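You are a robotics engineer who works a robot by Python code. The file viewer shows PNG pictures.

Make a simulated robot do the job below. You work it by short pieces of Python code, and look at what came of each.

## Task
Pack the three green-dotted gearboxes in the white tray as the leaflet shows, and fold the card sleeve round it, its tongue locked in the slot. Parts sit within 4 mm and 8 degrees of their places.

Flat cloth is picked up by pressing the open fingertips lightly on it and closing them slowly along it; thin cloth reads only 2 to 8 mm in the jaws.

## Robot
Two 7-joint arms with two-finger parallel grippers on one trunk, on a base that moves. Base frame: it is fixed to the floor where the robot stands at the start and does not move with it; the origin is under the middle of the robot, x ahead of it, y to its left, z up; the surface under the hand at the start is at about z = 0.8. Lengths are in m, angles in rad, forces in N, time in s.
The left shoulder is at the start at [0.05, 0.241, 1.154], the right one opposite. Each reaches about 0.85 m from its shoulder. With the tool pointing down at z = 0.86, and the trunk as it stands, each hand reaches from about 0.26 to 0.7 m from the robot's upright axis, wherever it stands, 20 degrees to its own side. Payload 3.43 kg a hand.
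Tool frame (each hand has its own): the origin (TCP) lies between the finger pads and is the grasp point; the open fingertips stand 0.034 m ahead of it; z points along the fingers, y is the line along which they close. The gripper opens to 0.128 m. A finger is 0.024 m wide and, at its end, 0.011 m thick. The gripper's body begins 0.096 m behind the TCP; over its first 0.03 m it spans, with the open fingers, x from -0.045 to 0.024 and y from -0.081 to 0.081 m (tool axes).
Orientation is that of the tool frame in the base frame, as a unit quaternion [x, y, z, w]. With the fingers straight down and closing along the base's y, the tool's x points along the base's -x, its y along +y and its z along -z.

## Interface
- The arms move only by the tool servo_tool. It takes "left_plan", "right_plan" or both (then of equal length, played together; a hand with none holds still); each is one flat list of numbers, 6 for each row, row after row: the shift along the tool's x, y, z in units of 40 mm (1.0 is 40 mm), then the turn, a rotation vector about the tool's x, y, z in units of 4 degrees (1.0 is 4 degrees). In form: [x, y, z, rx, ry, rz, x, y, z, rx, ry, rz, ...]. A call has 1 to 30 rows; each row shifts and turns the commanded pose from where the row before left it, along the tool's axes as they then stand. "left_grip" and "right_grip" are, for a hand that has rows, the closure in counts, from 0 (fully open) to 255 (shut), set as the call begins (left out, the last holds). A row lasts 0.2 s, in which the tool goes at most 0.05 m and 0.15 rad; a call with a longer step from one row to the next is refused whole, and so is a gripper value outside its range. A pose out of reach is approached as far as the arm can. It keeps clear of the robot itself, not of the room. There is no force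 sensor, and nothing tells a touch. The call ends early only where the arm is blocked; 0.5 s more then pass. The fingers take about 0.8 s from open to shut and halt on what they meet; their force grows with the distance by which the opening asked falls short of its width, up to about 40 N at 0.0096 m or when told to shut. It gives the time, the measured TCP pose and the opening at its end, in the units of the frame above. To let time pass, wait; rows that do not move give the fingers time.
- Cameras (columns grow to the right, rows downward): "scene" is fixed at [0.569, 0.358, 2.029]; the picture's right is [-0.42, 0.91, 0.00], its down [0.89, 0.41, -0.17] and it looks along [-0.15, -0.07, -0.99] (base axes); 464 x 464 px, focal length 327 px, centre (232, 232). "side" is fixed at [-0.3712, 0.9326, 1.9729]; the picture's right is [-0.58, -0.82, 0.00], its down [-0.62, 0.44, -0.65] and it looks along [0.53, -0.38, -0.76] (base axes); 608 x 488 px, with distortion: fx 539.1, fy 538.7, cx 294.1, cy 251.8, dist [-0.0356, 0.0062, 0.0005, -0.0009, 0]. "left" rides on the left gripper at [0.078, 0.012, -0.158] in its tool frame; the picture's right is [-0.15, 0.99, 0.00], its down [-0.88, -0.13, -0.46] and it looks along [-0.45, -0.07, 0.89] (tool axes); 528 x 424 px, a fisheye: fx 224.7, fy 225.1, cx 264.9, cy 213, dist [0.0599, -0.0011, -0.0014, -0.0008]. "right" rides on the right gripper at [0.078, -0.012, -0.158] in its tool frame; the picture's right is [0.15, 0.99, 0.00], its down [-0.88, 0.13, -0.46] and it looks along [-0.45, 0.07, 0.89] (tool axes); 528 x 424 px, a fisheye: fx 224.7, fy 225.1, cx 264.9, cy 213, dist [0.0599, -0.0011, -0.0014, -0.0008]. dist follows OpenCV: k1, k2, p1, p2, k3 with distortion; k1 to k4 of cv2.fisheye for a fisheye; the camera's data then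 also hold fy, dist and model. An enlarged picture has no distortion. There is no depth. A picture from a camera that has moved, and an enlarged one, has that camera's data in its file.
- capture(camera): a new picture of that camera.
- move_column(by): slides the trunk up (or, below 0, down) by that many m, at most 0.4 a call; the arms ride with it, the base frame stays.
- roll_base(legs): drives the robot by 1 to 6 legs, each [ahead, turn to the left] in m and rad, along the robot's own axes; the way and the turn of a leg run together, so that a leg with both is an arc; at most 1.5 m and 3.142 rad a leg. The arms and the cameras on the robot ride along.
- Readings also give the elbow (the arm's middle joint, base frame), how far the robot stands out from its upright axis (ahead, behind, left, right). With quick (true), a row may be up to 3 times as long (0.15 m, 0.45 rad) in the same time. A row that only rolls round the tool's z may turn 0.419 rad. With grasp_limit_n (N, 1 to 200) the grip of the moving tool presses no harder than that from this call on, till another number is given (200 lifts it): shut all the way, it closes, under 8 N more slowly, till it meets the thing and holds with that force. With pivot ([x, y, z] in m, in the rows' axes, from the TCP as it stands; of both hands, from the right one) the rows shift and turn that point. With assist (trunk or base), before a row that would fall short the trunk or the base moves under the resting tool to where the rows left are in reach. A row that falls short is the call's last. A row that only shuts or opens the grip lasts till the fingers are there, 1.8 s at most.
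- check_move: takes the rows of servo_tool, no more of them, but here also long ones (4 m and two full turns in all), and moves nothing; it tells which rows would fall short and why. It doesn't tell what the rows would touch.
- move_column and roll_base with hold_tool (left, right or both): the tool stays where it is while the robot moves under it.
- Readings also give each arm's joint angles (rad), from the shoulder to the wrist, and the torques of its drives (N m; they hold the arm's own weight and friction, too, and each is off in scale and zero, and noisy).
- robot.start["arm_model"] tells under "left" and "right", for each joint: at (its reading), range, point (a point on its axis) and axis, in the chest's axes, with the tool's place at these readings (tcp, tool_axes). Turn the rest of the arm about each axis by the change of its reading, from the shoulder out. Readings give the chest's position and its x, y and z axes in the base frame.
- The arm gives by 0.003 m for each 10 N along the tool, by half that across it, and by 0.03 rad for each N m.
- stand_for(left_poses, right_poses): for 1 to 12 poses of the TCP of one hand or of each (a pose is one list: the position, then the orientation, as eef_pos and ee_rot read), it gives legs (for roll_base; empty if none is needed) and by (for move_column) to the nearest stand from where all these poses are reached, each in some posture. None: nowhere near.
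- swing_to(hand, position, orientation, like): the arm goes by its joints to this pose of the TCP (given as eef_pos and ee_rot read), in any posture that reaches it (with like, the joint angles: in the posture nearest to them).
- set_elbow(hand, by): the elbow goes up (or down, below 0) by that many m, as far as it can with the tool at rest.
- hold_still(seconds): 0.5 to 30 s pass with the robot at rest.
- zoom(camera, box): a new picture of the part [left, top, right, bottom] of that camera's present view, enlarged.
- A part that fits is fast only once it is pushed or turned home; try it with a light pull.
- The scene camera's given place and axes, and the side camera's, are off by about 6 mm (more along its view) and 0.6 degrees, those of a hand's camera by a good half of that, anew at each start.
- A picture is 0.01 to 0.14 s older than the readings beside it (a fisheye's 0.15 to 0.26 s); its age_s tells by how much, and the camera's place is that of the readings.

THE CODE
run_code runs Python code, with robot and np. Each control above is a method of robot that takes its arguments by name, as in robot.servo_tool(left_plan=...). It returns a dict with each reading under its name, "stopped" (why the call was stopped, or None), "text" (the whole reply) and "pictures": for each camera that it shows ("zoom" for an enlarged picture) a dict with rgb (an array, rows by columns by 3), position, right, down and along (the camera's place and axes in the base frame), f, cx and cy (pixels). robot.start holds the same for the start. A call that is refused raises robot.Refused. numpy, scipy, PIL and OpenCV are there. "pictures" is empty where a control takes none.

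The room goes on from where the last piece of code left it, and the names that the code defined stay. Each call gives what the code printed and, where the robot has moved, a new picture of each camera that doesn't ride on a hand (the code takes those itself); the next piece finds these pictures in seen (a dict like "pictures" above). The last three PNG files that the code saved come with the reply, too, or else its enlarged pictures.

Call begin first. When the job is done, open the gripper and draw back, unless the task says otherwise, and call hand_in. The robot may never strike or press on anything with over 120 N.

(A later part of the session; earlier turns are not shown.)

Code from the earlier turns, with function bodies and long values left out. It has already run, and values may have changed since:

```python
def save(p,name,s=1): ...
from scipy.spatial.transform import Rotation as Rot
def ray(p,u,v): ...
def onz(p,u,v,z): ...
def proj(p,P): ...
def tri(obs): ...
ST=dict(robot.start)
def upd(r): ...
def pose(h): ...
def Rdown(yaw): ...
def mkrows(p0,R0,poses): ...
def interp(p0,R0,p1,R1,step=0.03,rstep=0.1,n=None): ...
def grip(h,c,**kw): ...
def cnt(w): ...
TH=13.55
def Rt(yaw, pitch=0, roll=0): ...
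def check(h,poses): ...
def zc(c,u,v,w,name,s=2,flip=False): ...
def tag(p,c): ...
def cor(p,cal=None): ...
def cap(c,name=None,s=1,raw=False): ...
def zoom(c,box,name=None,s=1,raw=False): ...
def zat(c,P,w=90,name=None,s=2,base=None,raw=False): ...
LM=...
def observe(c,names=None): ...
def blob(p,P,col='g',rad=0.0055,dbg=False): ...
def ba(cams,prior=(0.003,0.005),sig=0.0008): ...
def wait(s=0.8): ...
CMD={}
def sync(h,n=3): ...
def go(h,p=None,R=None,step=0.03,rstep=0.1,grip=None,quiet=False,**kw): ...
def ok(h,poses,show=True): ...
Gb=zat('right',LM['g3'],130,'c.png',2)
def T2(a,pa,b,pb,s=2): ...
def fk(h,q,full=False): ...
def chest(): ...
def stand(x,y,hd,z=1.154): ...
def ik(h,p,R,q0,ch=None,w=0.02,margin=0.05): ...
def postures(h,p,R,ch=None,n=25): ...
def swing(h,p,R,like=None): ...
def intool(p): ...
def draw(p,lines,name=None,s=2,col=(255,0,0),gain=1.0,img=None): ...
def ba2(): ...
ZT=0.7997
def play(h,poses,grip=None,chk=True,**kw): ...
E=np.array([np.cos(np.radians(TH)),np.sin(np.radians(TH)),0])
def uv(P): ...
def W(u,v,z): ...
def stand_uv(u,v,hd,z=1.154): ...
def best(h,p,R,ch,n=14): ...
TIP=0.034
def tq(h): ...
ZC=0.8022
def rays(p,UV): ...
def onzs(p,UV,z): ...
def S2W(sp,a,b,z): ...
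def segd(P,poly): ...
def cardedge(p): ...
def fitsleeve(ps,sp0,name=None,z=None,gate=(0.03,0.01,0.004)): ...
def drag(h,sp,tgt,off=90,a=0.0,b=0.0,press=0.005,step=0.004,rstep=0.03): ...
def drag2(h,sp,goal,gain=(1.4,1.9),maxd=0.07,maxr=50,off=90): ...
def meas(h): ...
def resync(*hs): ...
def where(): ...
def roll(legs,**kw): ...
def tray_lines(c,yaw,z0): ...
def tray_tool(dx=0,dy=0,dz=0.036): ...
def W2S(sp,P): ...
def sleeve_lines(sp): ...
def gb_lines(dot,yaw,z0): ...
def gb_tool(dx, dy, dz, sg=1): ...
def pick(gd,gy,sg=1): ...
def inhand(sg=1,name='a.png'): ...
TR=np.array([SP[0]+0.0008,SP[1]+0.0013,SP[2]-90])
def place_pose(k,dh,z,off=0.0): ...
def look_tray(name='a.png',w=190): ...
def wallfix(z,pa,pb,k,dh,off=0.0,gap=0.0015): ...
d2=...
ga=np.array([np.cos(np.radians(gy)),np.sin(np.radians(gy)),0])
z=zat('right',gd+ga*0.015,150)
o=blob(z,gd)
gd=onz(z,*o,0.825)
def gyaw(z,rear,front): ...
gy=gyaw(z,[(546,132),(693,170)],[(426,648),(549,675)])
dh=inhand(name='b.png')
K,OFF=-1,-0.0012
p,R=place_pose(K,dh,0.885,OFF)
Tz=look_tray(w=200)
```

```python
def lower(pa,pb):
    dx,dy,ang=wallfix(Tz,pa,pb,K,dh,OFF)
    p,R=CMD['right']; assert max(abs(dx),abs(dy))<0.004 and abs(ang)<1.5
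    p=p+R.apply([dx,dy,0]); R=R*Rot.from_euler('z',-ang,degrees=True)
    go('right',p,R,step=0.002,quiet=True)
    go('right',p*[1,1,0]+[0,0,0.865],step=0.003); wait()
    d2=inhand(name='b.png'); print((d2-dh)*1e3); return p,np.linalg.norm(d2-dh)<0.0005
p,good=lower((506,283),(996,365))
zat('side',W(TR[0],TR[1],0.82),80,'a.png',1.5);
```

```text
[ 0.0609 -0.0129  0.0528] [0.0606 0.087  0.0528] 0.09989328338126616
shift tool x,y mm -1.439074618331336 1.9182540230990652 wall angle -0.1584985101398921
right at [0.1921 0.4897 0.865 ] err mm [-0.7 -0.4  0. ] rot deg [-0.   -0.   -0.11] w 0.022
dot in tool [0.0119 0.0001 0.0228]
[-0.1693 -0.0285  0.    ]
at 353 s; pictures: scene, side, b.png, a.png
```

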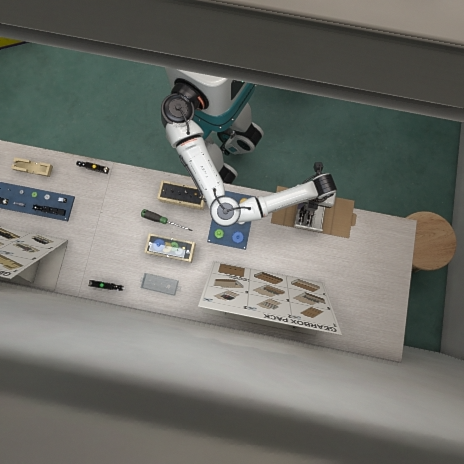

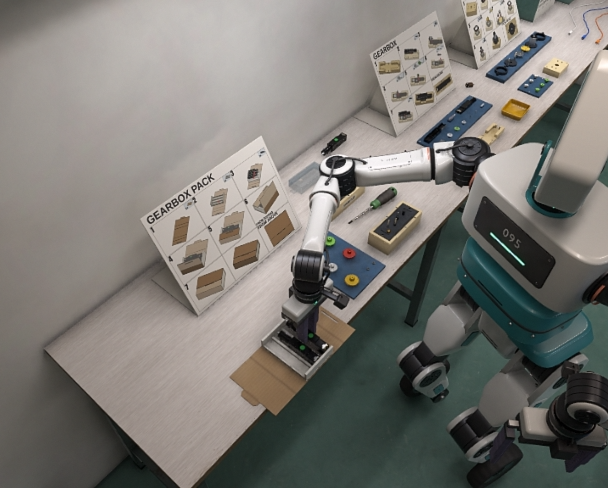

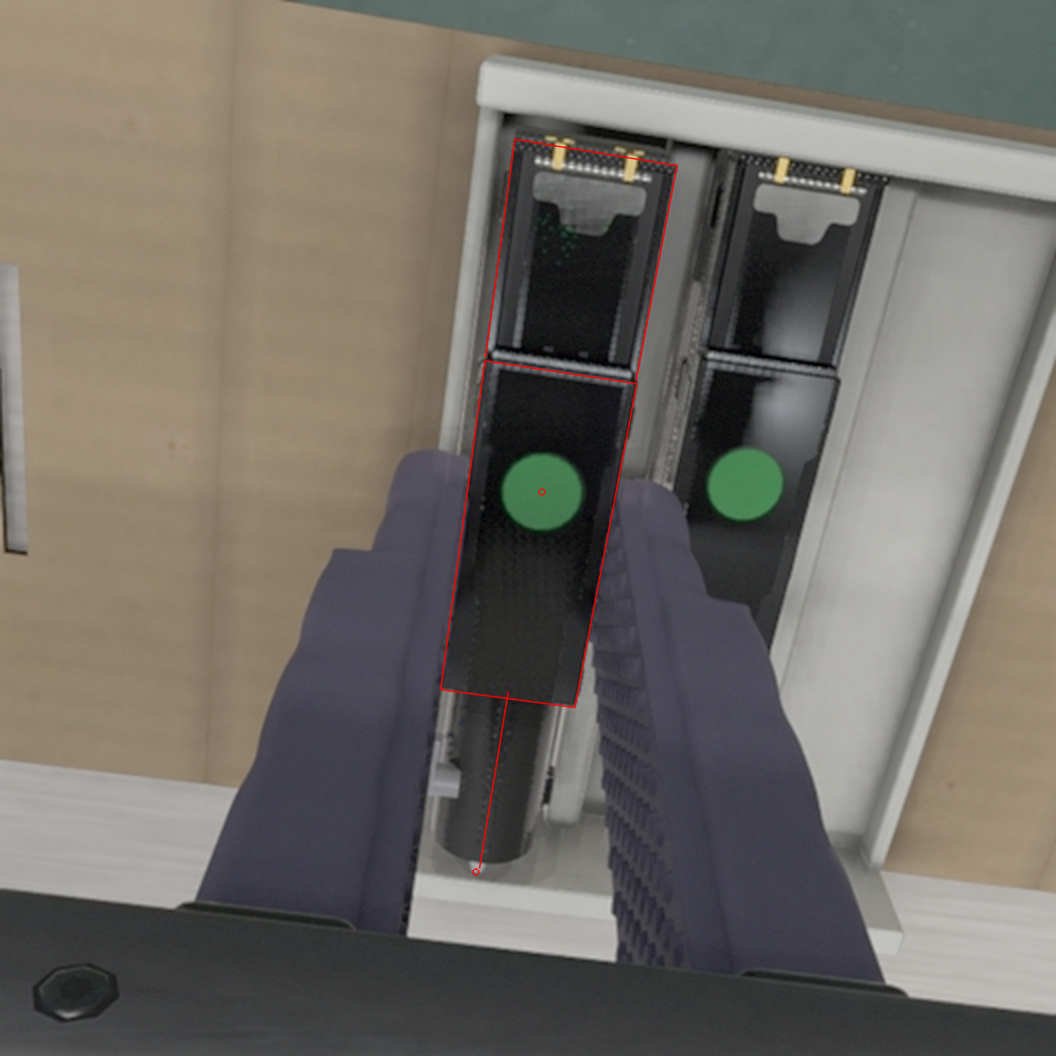

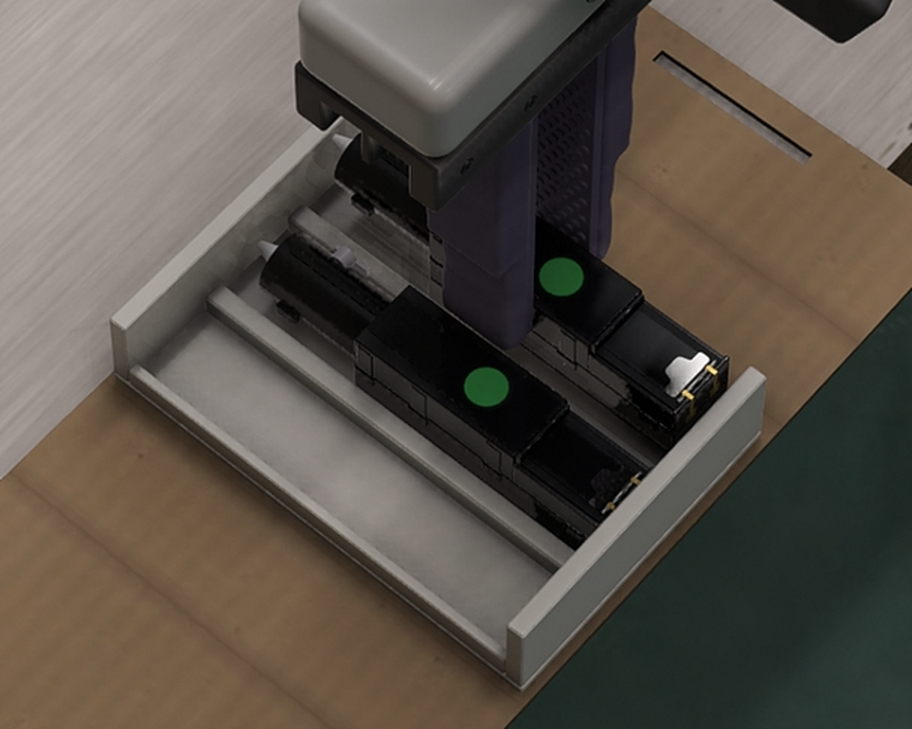

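```python
def gaps(k):
    b=cap('right'); u,v=proj(intool(b),[0,0,0.03])[0]; z=intool(zoom('right',[u-85,v-85,u+85,v+85]))
    zt=CMD['right'][0][2]-(ZC+0.003+0.025); o=blob(z,[dh[0],-k*0.035,zt]); d=onz(z,*o,zt); print('neighbour dot rel. mm',(d-dh)[:2]*1e3); return z,d-dh
z,rel=gaps(K); print('rear gap',onz(z,600/2,124/2,0.865-ZC-0.030)[0]-dh[0]-0.0488)
R=CMD['right'][1]; p=p+R.apply([np.clip(rel[0],-0.0012,0.0012),np.clip(rel[1]+K*0.0349,-0.001,0.001),0])
go('right',p*[1,1,0]+[0,0,0.864],step=0.001)
for zz in(0.860,0.856,0.852):
    go('right',p*[1,1,0]+[0,0,zz],step=0.0015); wait(0.5); print(zz,meas('right')[0][2],tq('right'))
d2=inhand(name='b.png'); print((d2-dh)*1e3); gaps(K)
zat('side',W(TR[0],TR[1],0.82),80,'a.png',1.5);
```

```text
neighbour dot rel. mm [ 1.7852 33.1847]
rear gap 0.0029660777011731518
right at [0.1912 0.4906 0.8651] err mm [-0.7  1.8  1.1] rot deg [-0.11 -0.01 -0.11] w 0.022
right at [0.1911 0.4904 0.865 ] err mm [-0.8  1.6  5. ] rot deg [ 0.34  0.04 -0.23] w 0.022
0.86 0.8653126868187928 [ 9.46 -2.18  5.62 -0.24  0.56 -0.66  0.02]
right at [0.191  0.4903 0.8648] err mm [-0.9  1.5  8.8] rot deg [ 0.57  0.07 -0.23] w 0.022
0.856 0.8655695325615098 [ 6.74 -2.48  3.29 -0.92  0.34 -1.14  0.  ]
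SHORT t: 357.4
left_eef_pos: [-0.3385, 0.3602, 0.9891]
left_ee_rot: [0.93, -0.368, -0.002, 0.002]
left_grip_width: 0.128
left_joint angles: [1.148, 1.351, -0.843, 2.262, -1.435, 1.874, -1.302]
left_joint torques: [5.5, 4.69, 6.87, -0.37, 0.05, -0.05, -0.01]
left_elbow: [-0.5688, 0.1955, 1.129]
right_eef_pos: [0.191, 0.4902, 0.8647]
right_ee_rot: [-0.119, 0.993, 0.007, -0.001]
right_grip_width: 0.022
right_joint angles: [1.332, 0.6, -1.389, 1.508, -1.777, 1.593, -1.045]
right_joint torques: [3.42, -2.42, 2.09, -1.05, 0.05, -1.58, 0.01]
right_elbow: [0.3862, 0.2557, 1.0976]
right joints allow a turn about the tool's z of: [4.189, -1.92]
trunk travel left (down, up): [-0.323, 0.078]
robot x, y, heading: [-0.051, -0.0038, 1.445]
stands out: [0.584, 0.28, 0.608, 0.467]
chest position: [-0.0513, -0.0016, 1.1538]
chest axes: [[0.1239, 0.9923, 0.0024], [-0.9923, 0.1239, -0.0001], [-0.0004, -0.0023, 1.0]]
Traceback (most recent call last):
  File "code52", line 9, in <module>
    go('right',p*[1,1,0]+[0,0,zz],step=0.0015); wait(0.5); print(zz,meas('right')[0][2],tq('right'))
    ~~^^^^^^^^^^^^^^^^^^^^^^^^^^^^^^^^^^^^^^^^
  File "code15", line 23, in go
    r=play(h,interp(p0,R0,p,R,step,rstep),grip,**kw)
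  File "code26", line 14, in play
    print('SHORT',r['text']); CMD[h]=pose(h); raise RuntimeError('move fell short')
                                              ^^^^^^^^^^^^^^^^^^^^^^^^^^^^^^^^^^^^^
RuntimeError: move fell short
at 357 s; pictures: scene, side, 712_zoom.png
```

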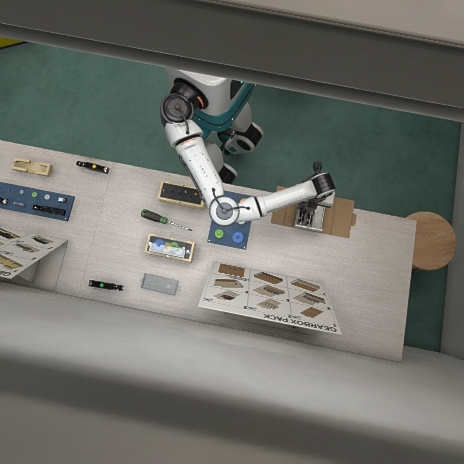

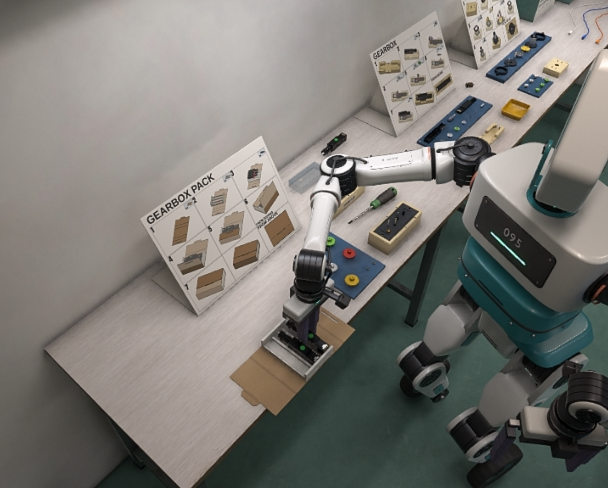

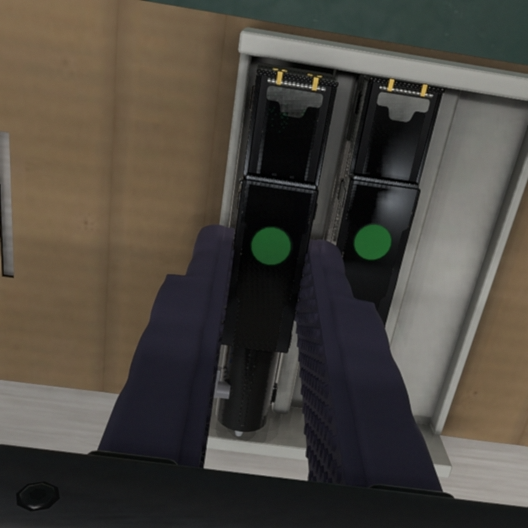

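```python
CMD['right']=(p*[1,1,0]+[0,0,0.852],R)
def play(h,poses,grip=None,chk=True,tol=0.012,**kw):
    p0,R0=CMD[h]
    rows=mkrows(p0,R0,poses)
    for i in range(0,len(rows),30):
        a={h+'_plan':[float(x) for x in np.concatenate(rows[i:i+30])]}
        if chk:
            t=robot.check_move(**a)['text']
            if 'every row' not in t: print(t); raise RuntimeError('would fall short')
        if grip is not None: a[h+'_grip']=int(grip)
        r=upd(robot.servo_tool(**a,**kw))
        CMD[h]=poses[min(i+29,len(poses)-1)]
        if r['stopped'] or 'out of reach' in r['text']:
            print('SHORT',r['text']); CMD[h]=pose(h); raise RuntimeError('move fell short')
        if np.linalg.norm(pose(h)[0]-CMD[h][0])>tol: print('LAG',pose(h)[0]-CMD[h][0]); raise RuntimeError('lags its aim')
    return r
go('right',p*[1,1,0]+[0,0,0.868],step=0.004,tol=0.03); wait()
print(meas('right')[0]-CMD['right'][0],tq('right'))
d2=inhand(name='b.png'); print((d2-dh)*1e3); z,rel=gaps(K); draw(z,[],'a.png',gain=1.5);
```

```text
right at [0.1903 0.4894 0.8695] err mm [-1.6  0.6  1.5] rot deg [-0.23 -0.03 -0.11] w 0.0221
[-0.0013 -0.0002  0.0014] [13.52 -0.06  8.3  -0.4   0.15 -0.04  0.01]
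dot in tool [0.0119 0.0001 0.0228]
[-0.1622 -0.0194  0.    ]
neighbour dot rel. mm [ 1.7278 33.3884]
at 359 s; pictures: scene, side, b.png, a.png
```

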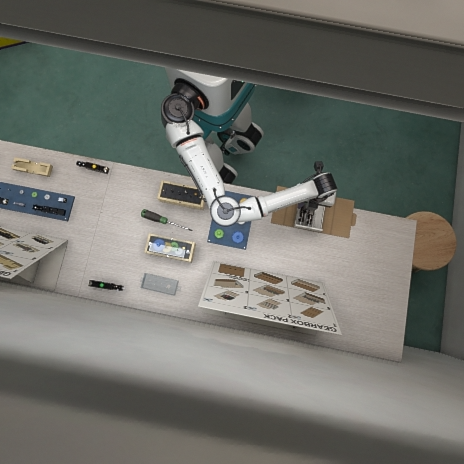

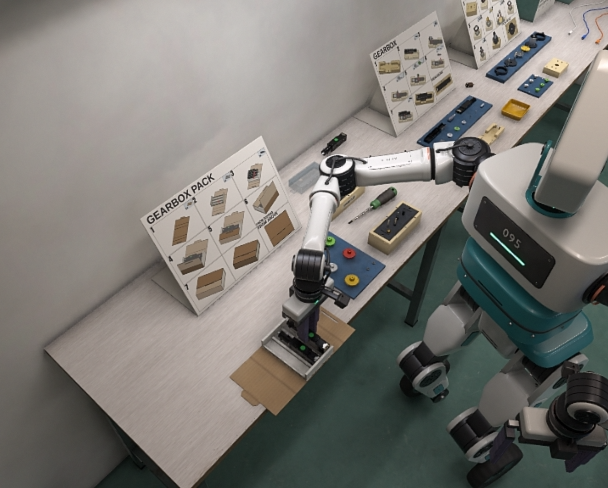

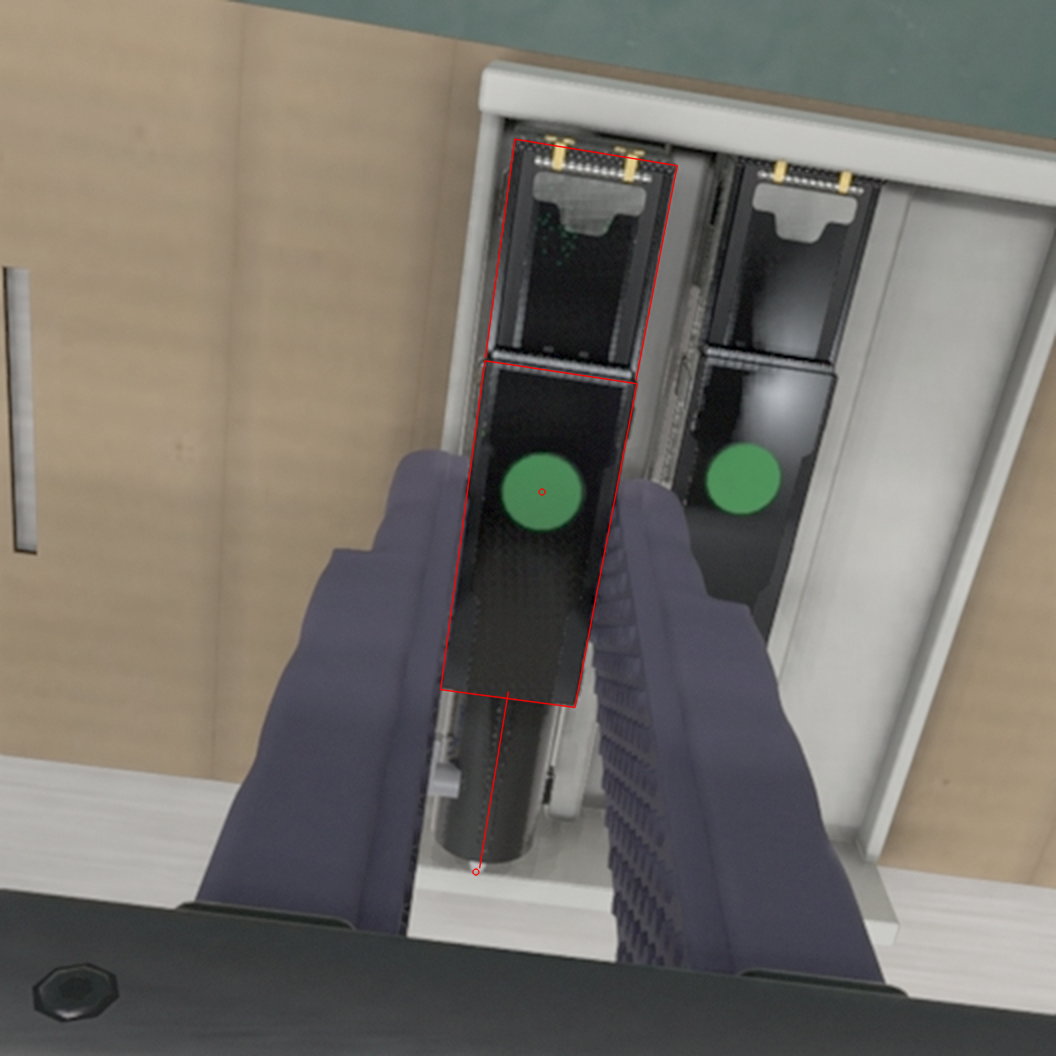

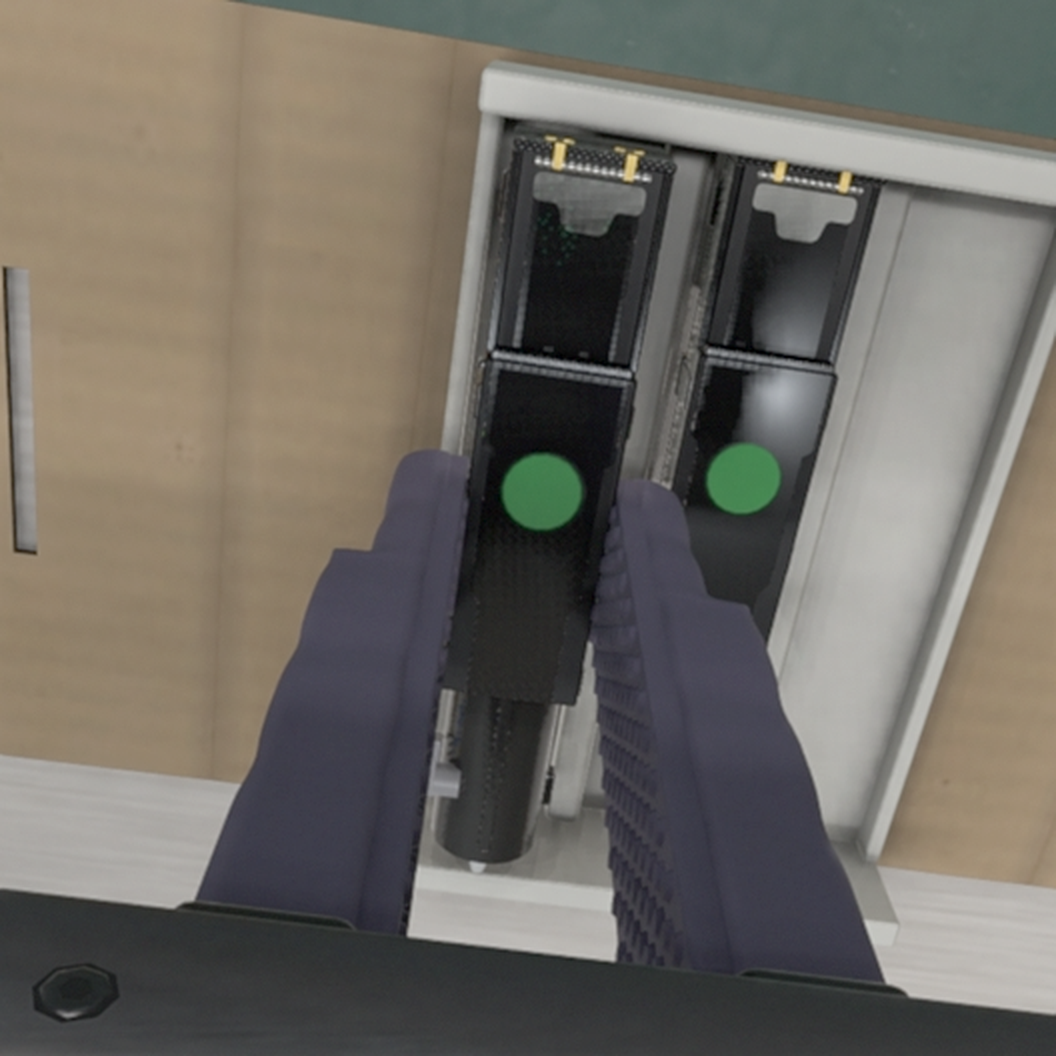

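```python
print('corner',onz(z,478/2,107/2,0.869-ZC-0.030)-dh)
def servo_rel(k,goal=0.0353,gx=0.0004):
    for i in range(5):
        z,rel=gaps(k); ex=rel[0]-gx; ey=rel[1]+k*goal
        if abs(ex)<0.0005 and abs(ey)<0.0004: break
        p,R=CMD['right']; go('right',p+R.apply([np.clip(ex,-0.002,0.002),np.clip(ey,-0.002,0.002),0])*0.9,step=0.002,quiet=True); wait()
    return z
def descend(zs):
    for zz in zs:
        p,R=CMD['right']; go('right',p*[1,1,0]+[0,0,zz],step=0.0015,quiet=True); wait(0.5); m=meas('right')[0][2]; print(zz,round(m,4),tq('right'))
        if m-zz>0.0025: print('blocked'); return False
    return True
z=servo_rel(K)
g=descend([0.865,0.862,0.859,0.856,0.854,0.852])
d2=inhand(name='b.png'); print((d2-dh)*1e3); gaps(K)
zat('side',W(TR[0],TR[1],0.82),80,'a.png',1.5);
```

```text
corner [ 0.0511 -0.0172  0.014 ]
neighbour dot rel. mm [ 1.7354 33.3991]
neighbour dot rel. mm [ 1.117  35.1137]
neighbour dot rel. mm [ 0.098 35.325]
0.865 0.8659 [13.64  0.02  8.1  -0.15  0.09 -0.02 -0.01]
0.862 0.8628 [13.37 -0.28  8.21  0.15  0.12 -0.01  0.09]
0.859 0.8599 [13.51 -0.55  8.03 -0.21  0.07 -0.07  0.04]
0.856 0.8569 [13.96 -0.07  7.99  0.05  0.13 -0.01  0.06]
0.854 0.8537 [13.36  0.07  7.8   0.07  0.1  -0.01  0.05]
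0.852 0.8534 [14.13 -0.87  7.83  0.11  0.1  -0.01  0.07]
dot in tool [0.0118 0.0001 0.0228]
[-0.1808 -0.028   0.    ]
neighbour dot rel. mm [ 0.3689 35.2958]
at 369 s; pictures: scene, side, b.png, a.png
```

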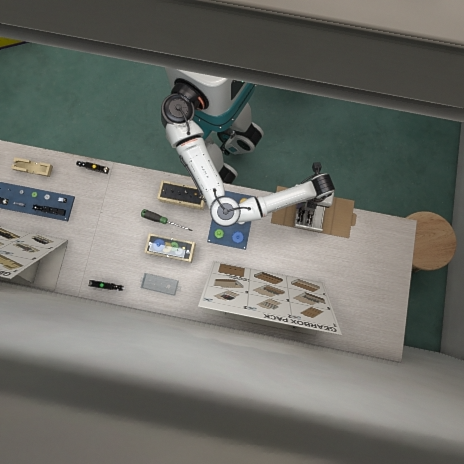

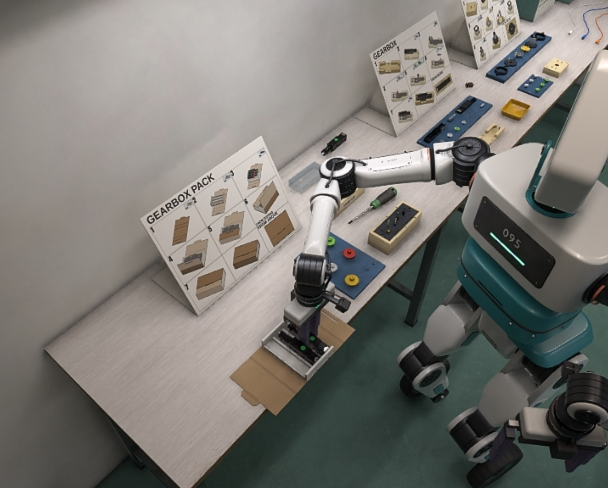

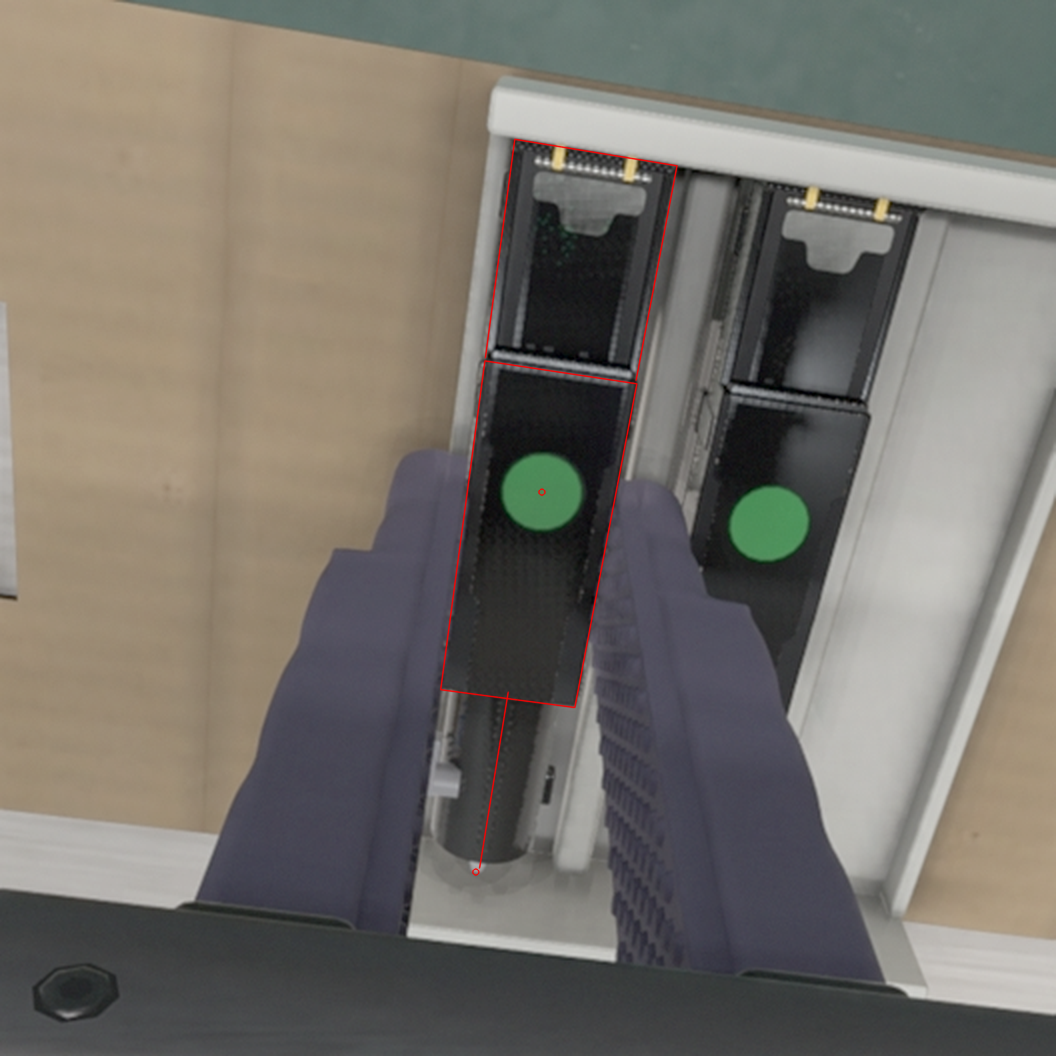

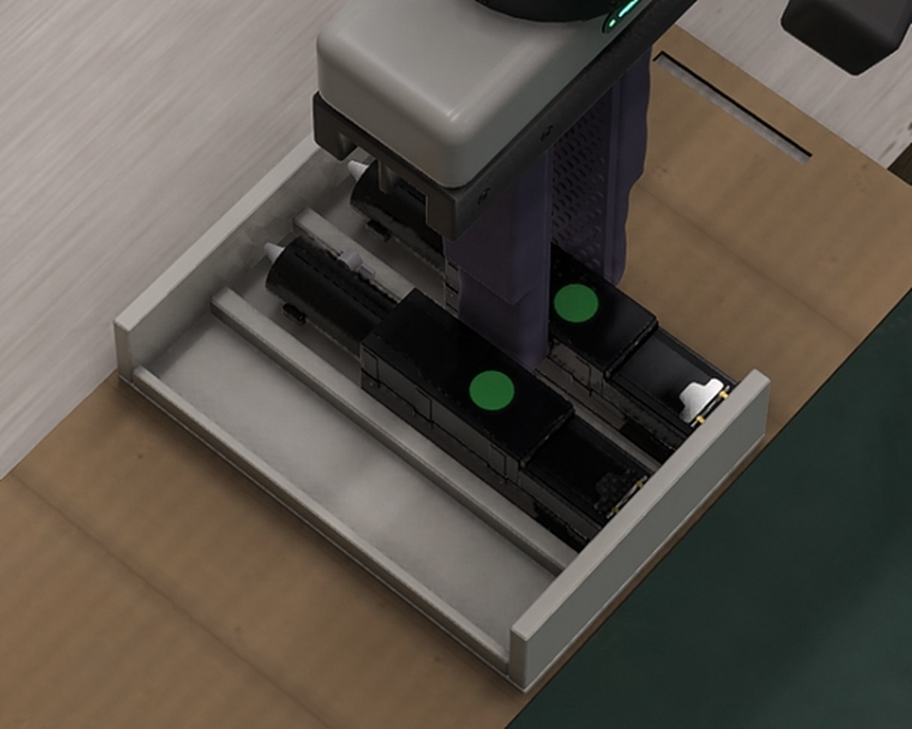

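```python
p,R=CMD['right']
grip('right',cnt(0.0255)); wait(0.5); print(ST['right_grip_width'])
go('right',p*[1,1,0]+[0,0,0.87],step=0.003,quiet=True)
go('right',W(TR[0]+0.01,TR[1],0.91),step=0.015,grip=cnt(0.11)); wait()
look_tray('b.png',190)
go('right',W(0.02,-0.55,0.96),Rt(TH),quiet=True)
roll([[0,-20]])
gd=LM['g3']; gy=105.0; ga=np.array([np.cos(np.radians(gy)),np.sin(np.radians(gy)),0])
for yw in(gy,gy-180): print(yw,ok('right',[(W(0.25,-0.95,0.97),Rt(yw if yw<0 else 60)),(gd*[1,1,0]+ga*0.012+[0,0,0.93],Rt(yw)),(gd*[1,1,0]+ga*0.012+[0,0,0.847],Rt(yw))]))
```

```text
right width 0.0259
0.0259
right at [0.1973 0.5256 0.9109] err mm [-0.5  0.3  0.9] rot deg [-0.03  0.23  0.  ] w 0.1102
robot uv [-0.3058 -0.8577  1.1511] heading 49.54 stands out [0.476, 0.28, 0.608, 0.524]
right hand would fall short: row 2, 3 (row 2: joint 7 at its end (1 is at the shoulder); short by 0.237 m and 0.698 rad; another posture of the arm reaches the last pose; with assist the robot looks for a place from which the rows are in reach)
105.0 False
-75.0 True
at 378 s; pictures: scene, side, b.png
```

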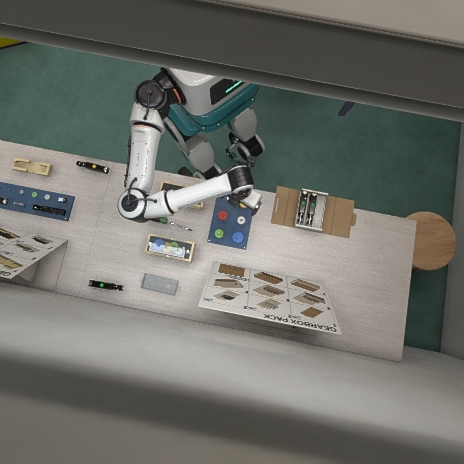

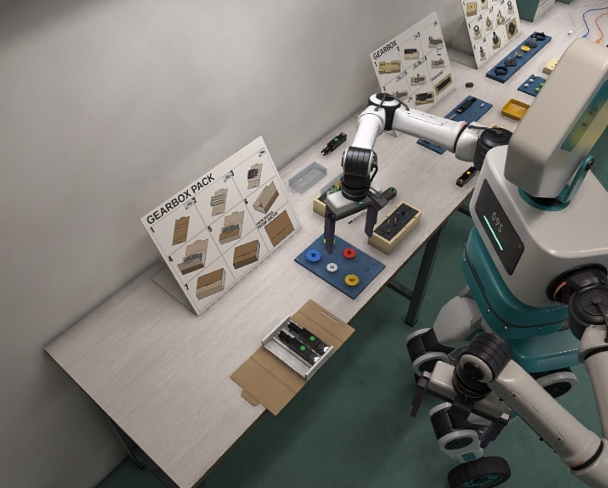

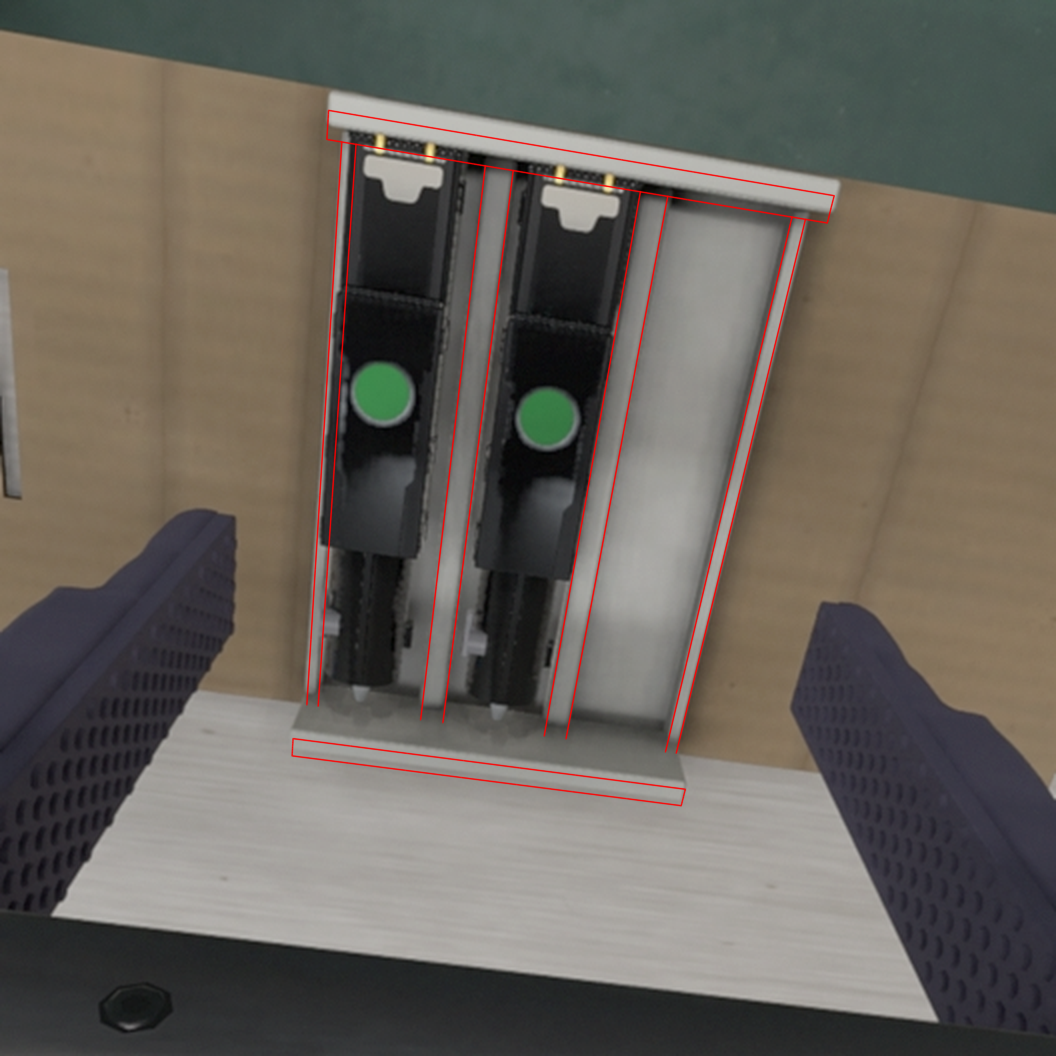

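```python
Ss=seen['scene']
z=zoom('scene',[370,300,464,394],'a.png',2); Zw=z
print('table far edge',uv(onz(Gb,700/2,490/2,0.8)),uv(onz(Gb,300/2,825/2,0.8)))
print('left wall on floor',uv(onz(Ss,448,280,0)),'corner?',uv(onz(Ss,441,350,0)))
z2=zoom('side',[0,250,200,450],'b.png',1.5); Zw2=z2
```

```text
table far edge [ 0.536 -1.053  0.8  ] [ 0.5326 -1.1753  0.8   ]
left wall on floor [0.0756 0.6376 0.    ] corner? [0.4955 0.6327 0.    ]
at 378 s; pictures: a.png, b.png
```

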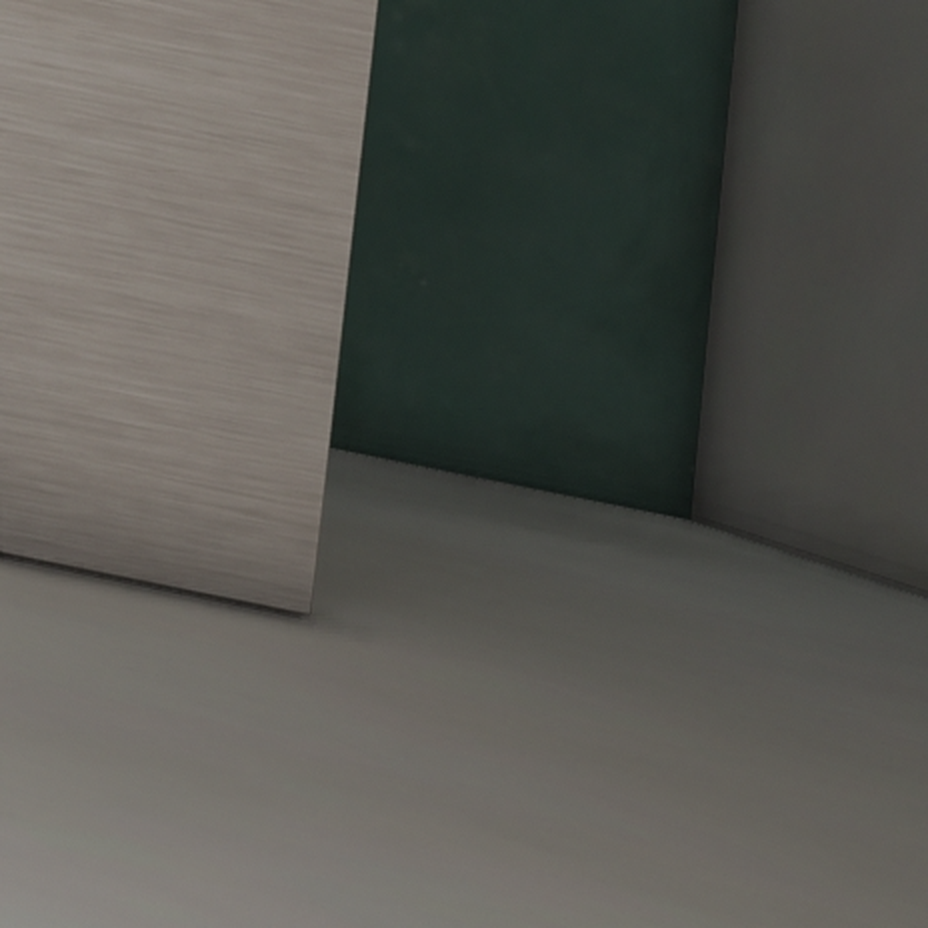

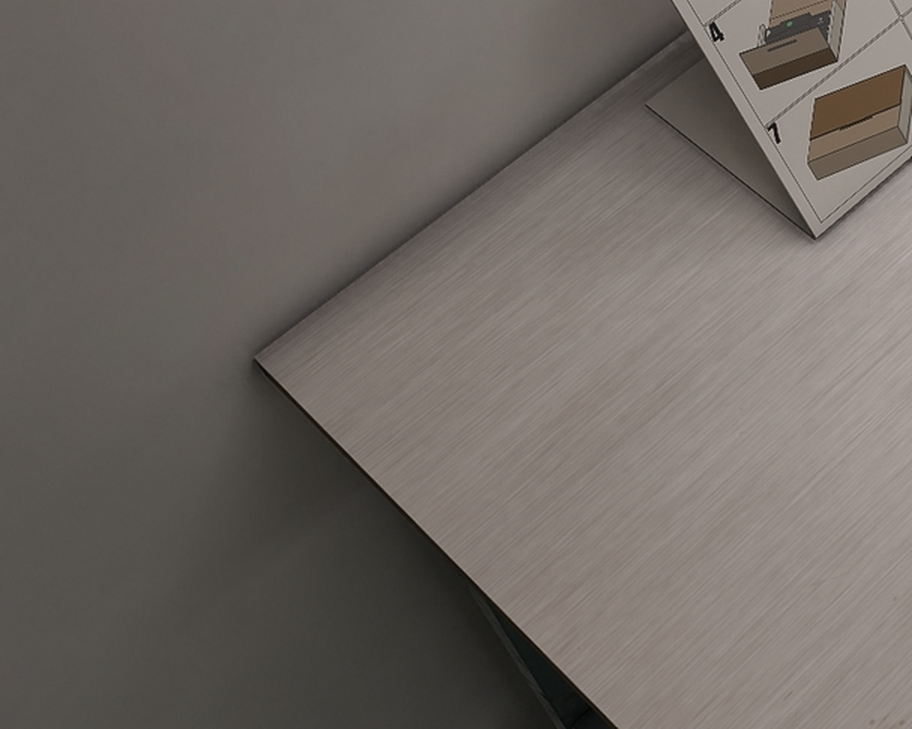

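```python
def lean(R,ga,deg): return Rot.from_rotvec(ga*np.radians(-deg))*R
RL=lean(Rt(gy-180),ga,22); dL=RL.apply([0,0,1]); print(dL@E,dL[2])
tipc=gd*[1,1,0]+ga*0.012+[0,0,ZT+0.015]
P=[(W(0.25,-1.0,0.97),Rt(gy-150)),(tipc-dL*(TIP+0.09),RL),(tipc-dL*TIP,RL)]
assert ok('right',P)
go('right',*P[0],grip=cnt(0.042),quiet=True); go('right',*P[1],step=0.02); wait()
b=cap('right','b.png',1.5)
z=zat('right',gd+ga*0.015,140,base=b); o=blob(z,gd); print(o,(onz(z,*o,0.825)-gd)*1e3); gd=onz(z,*o,0.825)
draw(z,gb_lines(gd,gy,ZT)+[[W(0.53,-1.25,0.8),W(0.53,-0.95,0.8)]],'a.png',gain=1.6);
```

```text
0.3744866398999825 -0.9271838545667874
right at [ 0.7207 -0.0582  0.9304] err mm [-0.4  0.5  0.7] rot deg [-0.11  0.12 -0.04] w 0.0422
(np.float64(254.88127544097694), np.float64(326.5067842605156)) [-0.7574 -0.9731  1.5606]
at 384 s; pictures: scene, side, b.png, a.png
```

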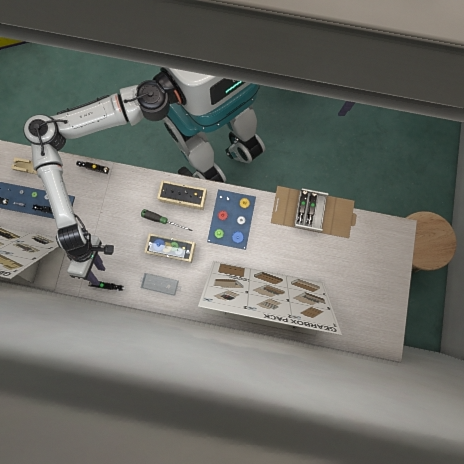

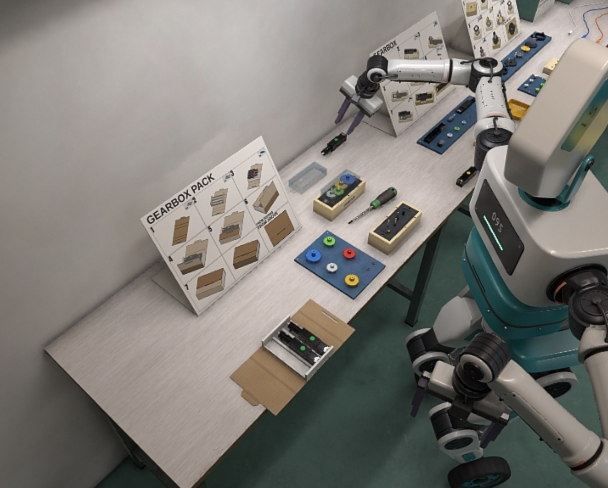

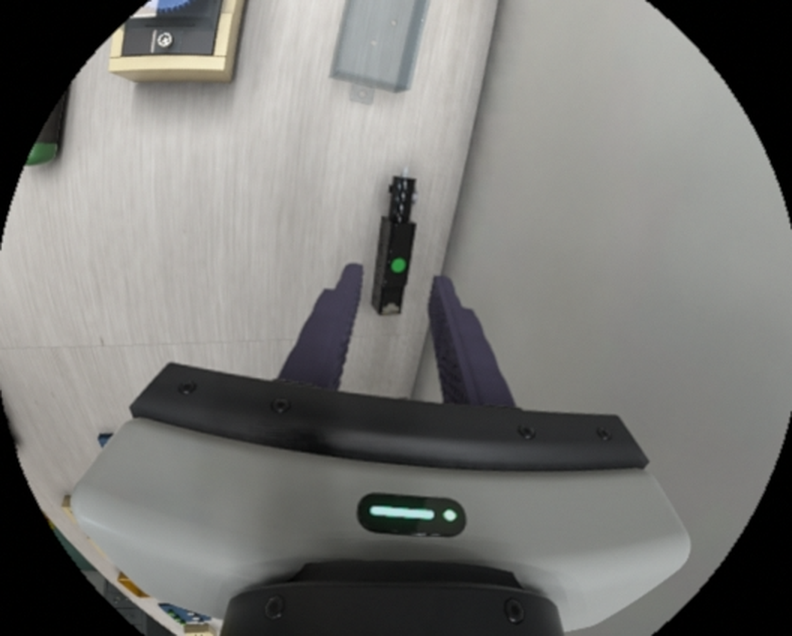

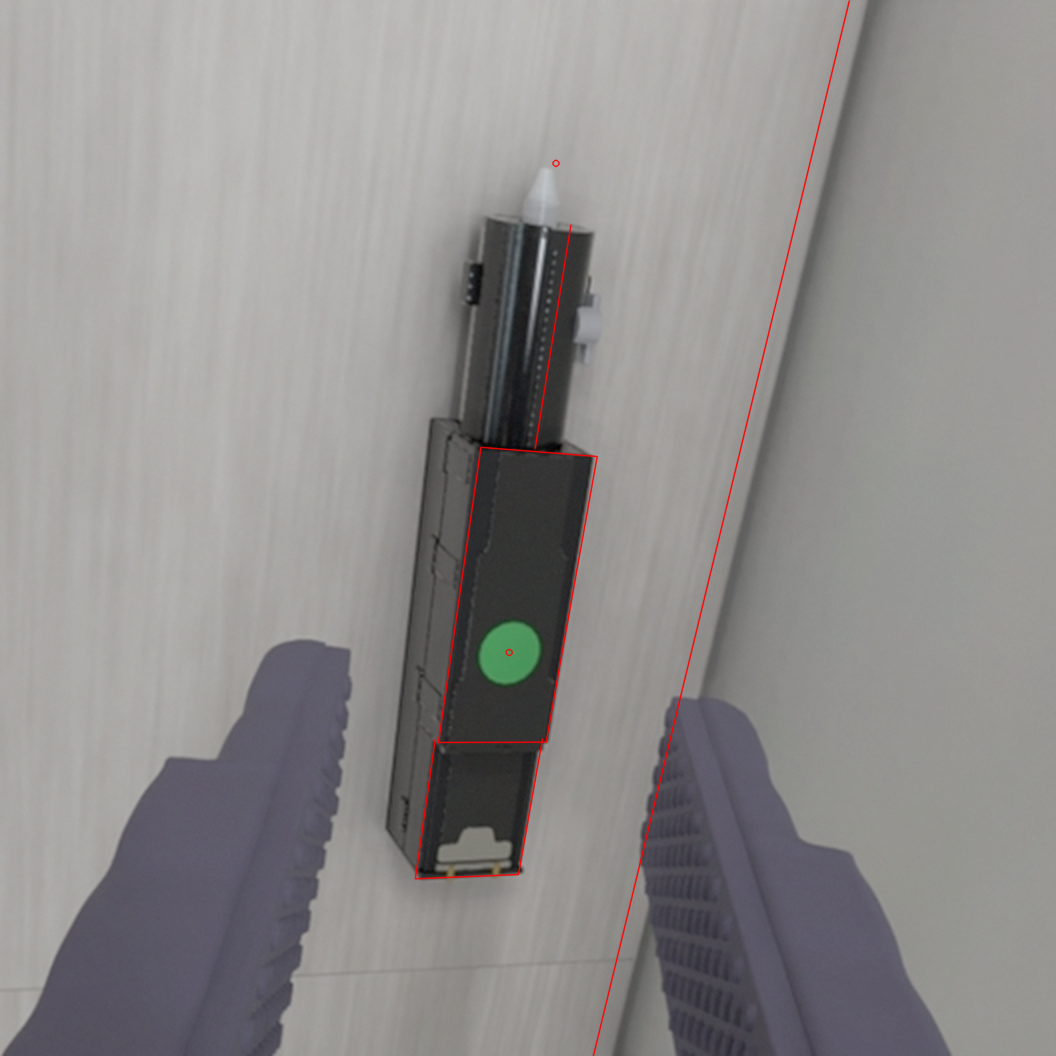

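```python
gy=105.4; ga=np.array([np.cos(np.radians(gy)),np.sin(np.radians(gy)),0]); RL=lean(Rt(gy-180),ga,22); dL=RL.apply([0,0,1])
tipc=gd*[1,1,0]+ga*0.012+[0,0,ZT+0.0155]
go('right',tipc-dL*(TIP+0.025),RL,step=0.01)
go('right',tipc-dL*TIP,RL,step=0.004); wait(0.5); print(tq('right'))
zat('right',gd,140,'b.png',1.5)
grip('right',255,grasp_limit_n=15); wait(0.5); print(ST['right_grip_width'])
go('right',tipc-dL*(TIP+0.012),RL,step=0.003,grasp_limit_n=25); wait()
b=cap('right'); u,v=proj(intool(b),[0,0,0.03])[0]; z=intool(zoom('right',[u-95,v-95,u+95,v+95])); draw(z,gb_tool(-0.012,0,0.046,-1),'a.png',gain=1.5); print(ST['right_grip_width'])
```

```text
right at [ 0.7451 -0.0544  0.87  ] err mm [ 1.3 -0.9  0.1] rot deg [-0.15  0.18  0.14] w 0.0422
right at [ 0.7516 -0.0501  0.8457] err mm [-1.2  1.  -1. ] rot deg [-0.15  0.18  0.14] w 0.0422
[ 2.44  2.99  7.94 -2.28 -0.15 -0.32  0.04]
right width 0.0266
0.0265
right at [ 0.7488 -0.053   0.8562] err mm [ 0.3 -0.7 -1.7] rot deg [0.32 0.24 0.23] w 0.0245
0.0245
at 393 s; pictures: scene, side, b.png, a.png
```

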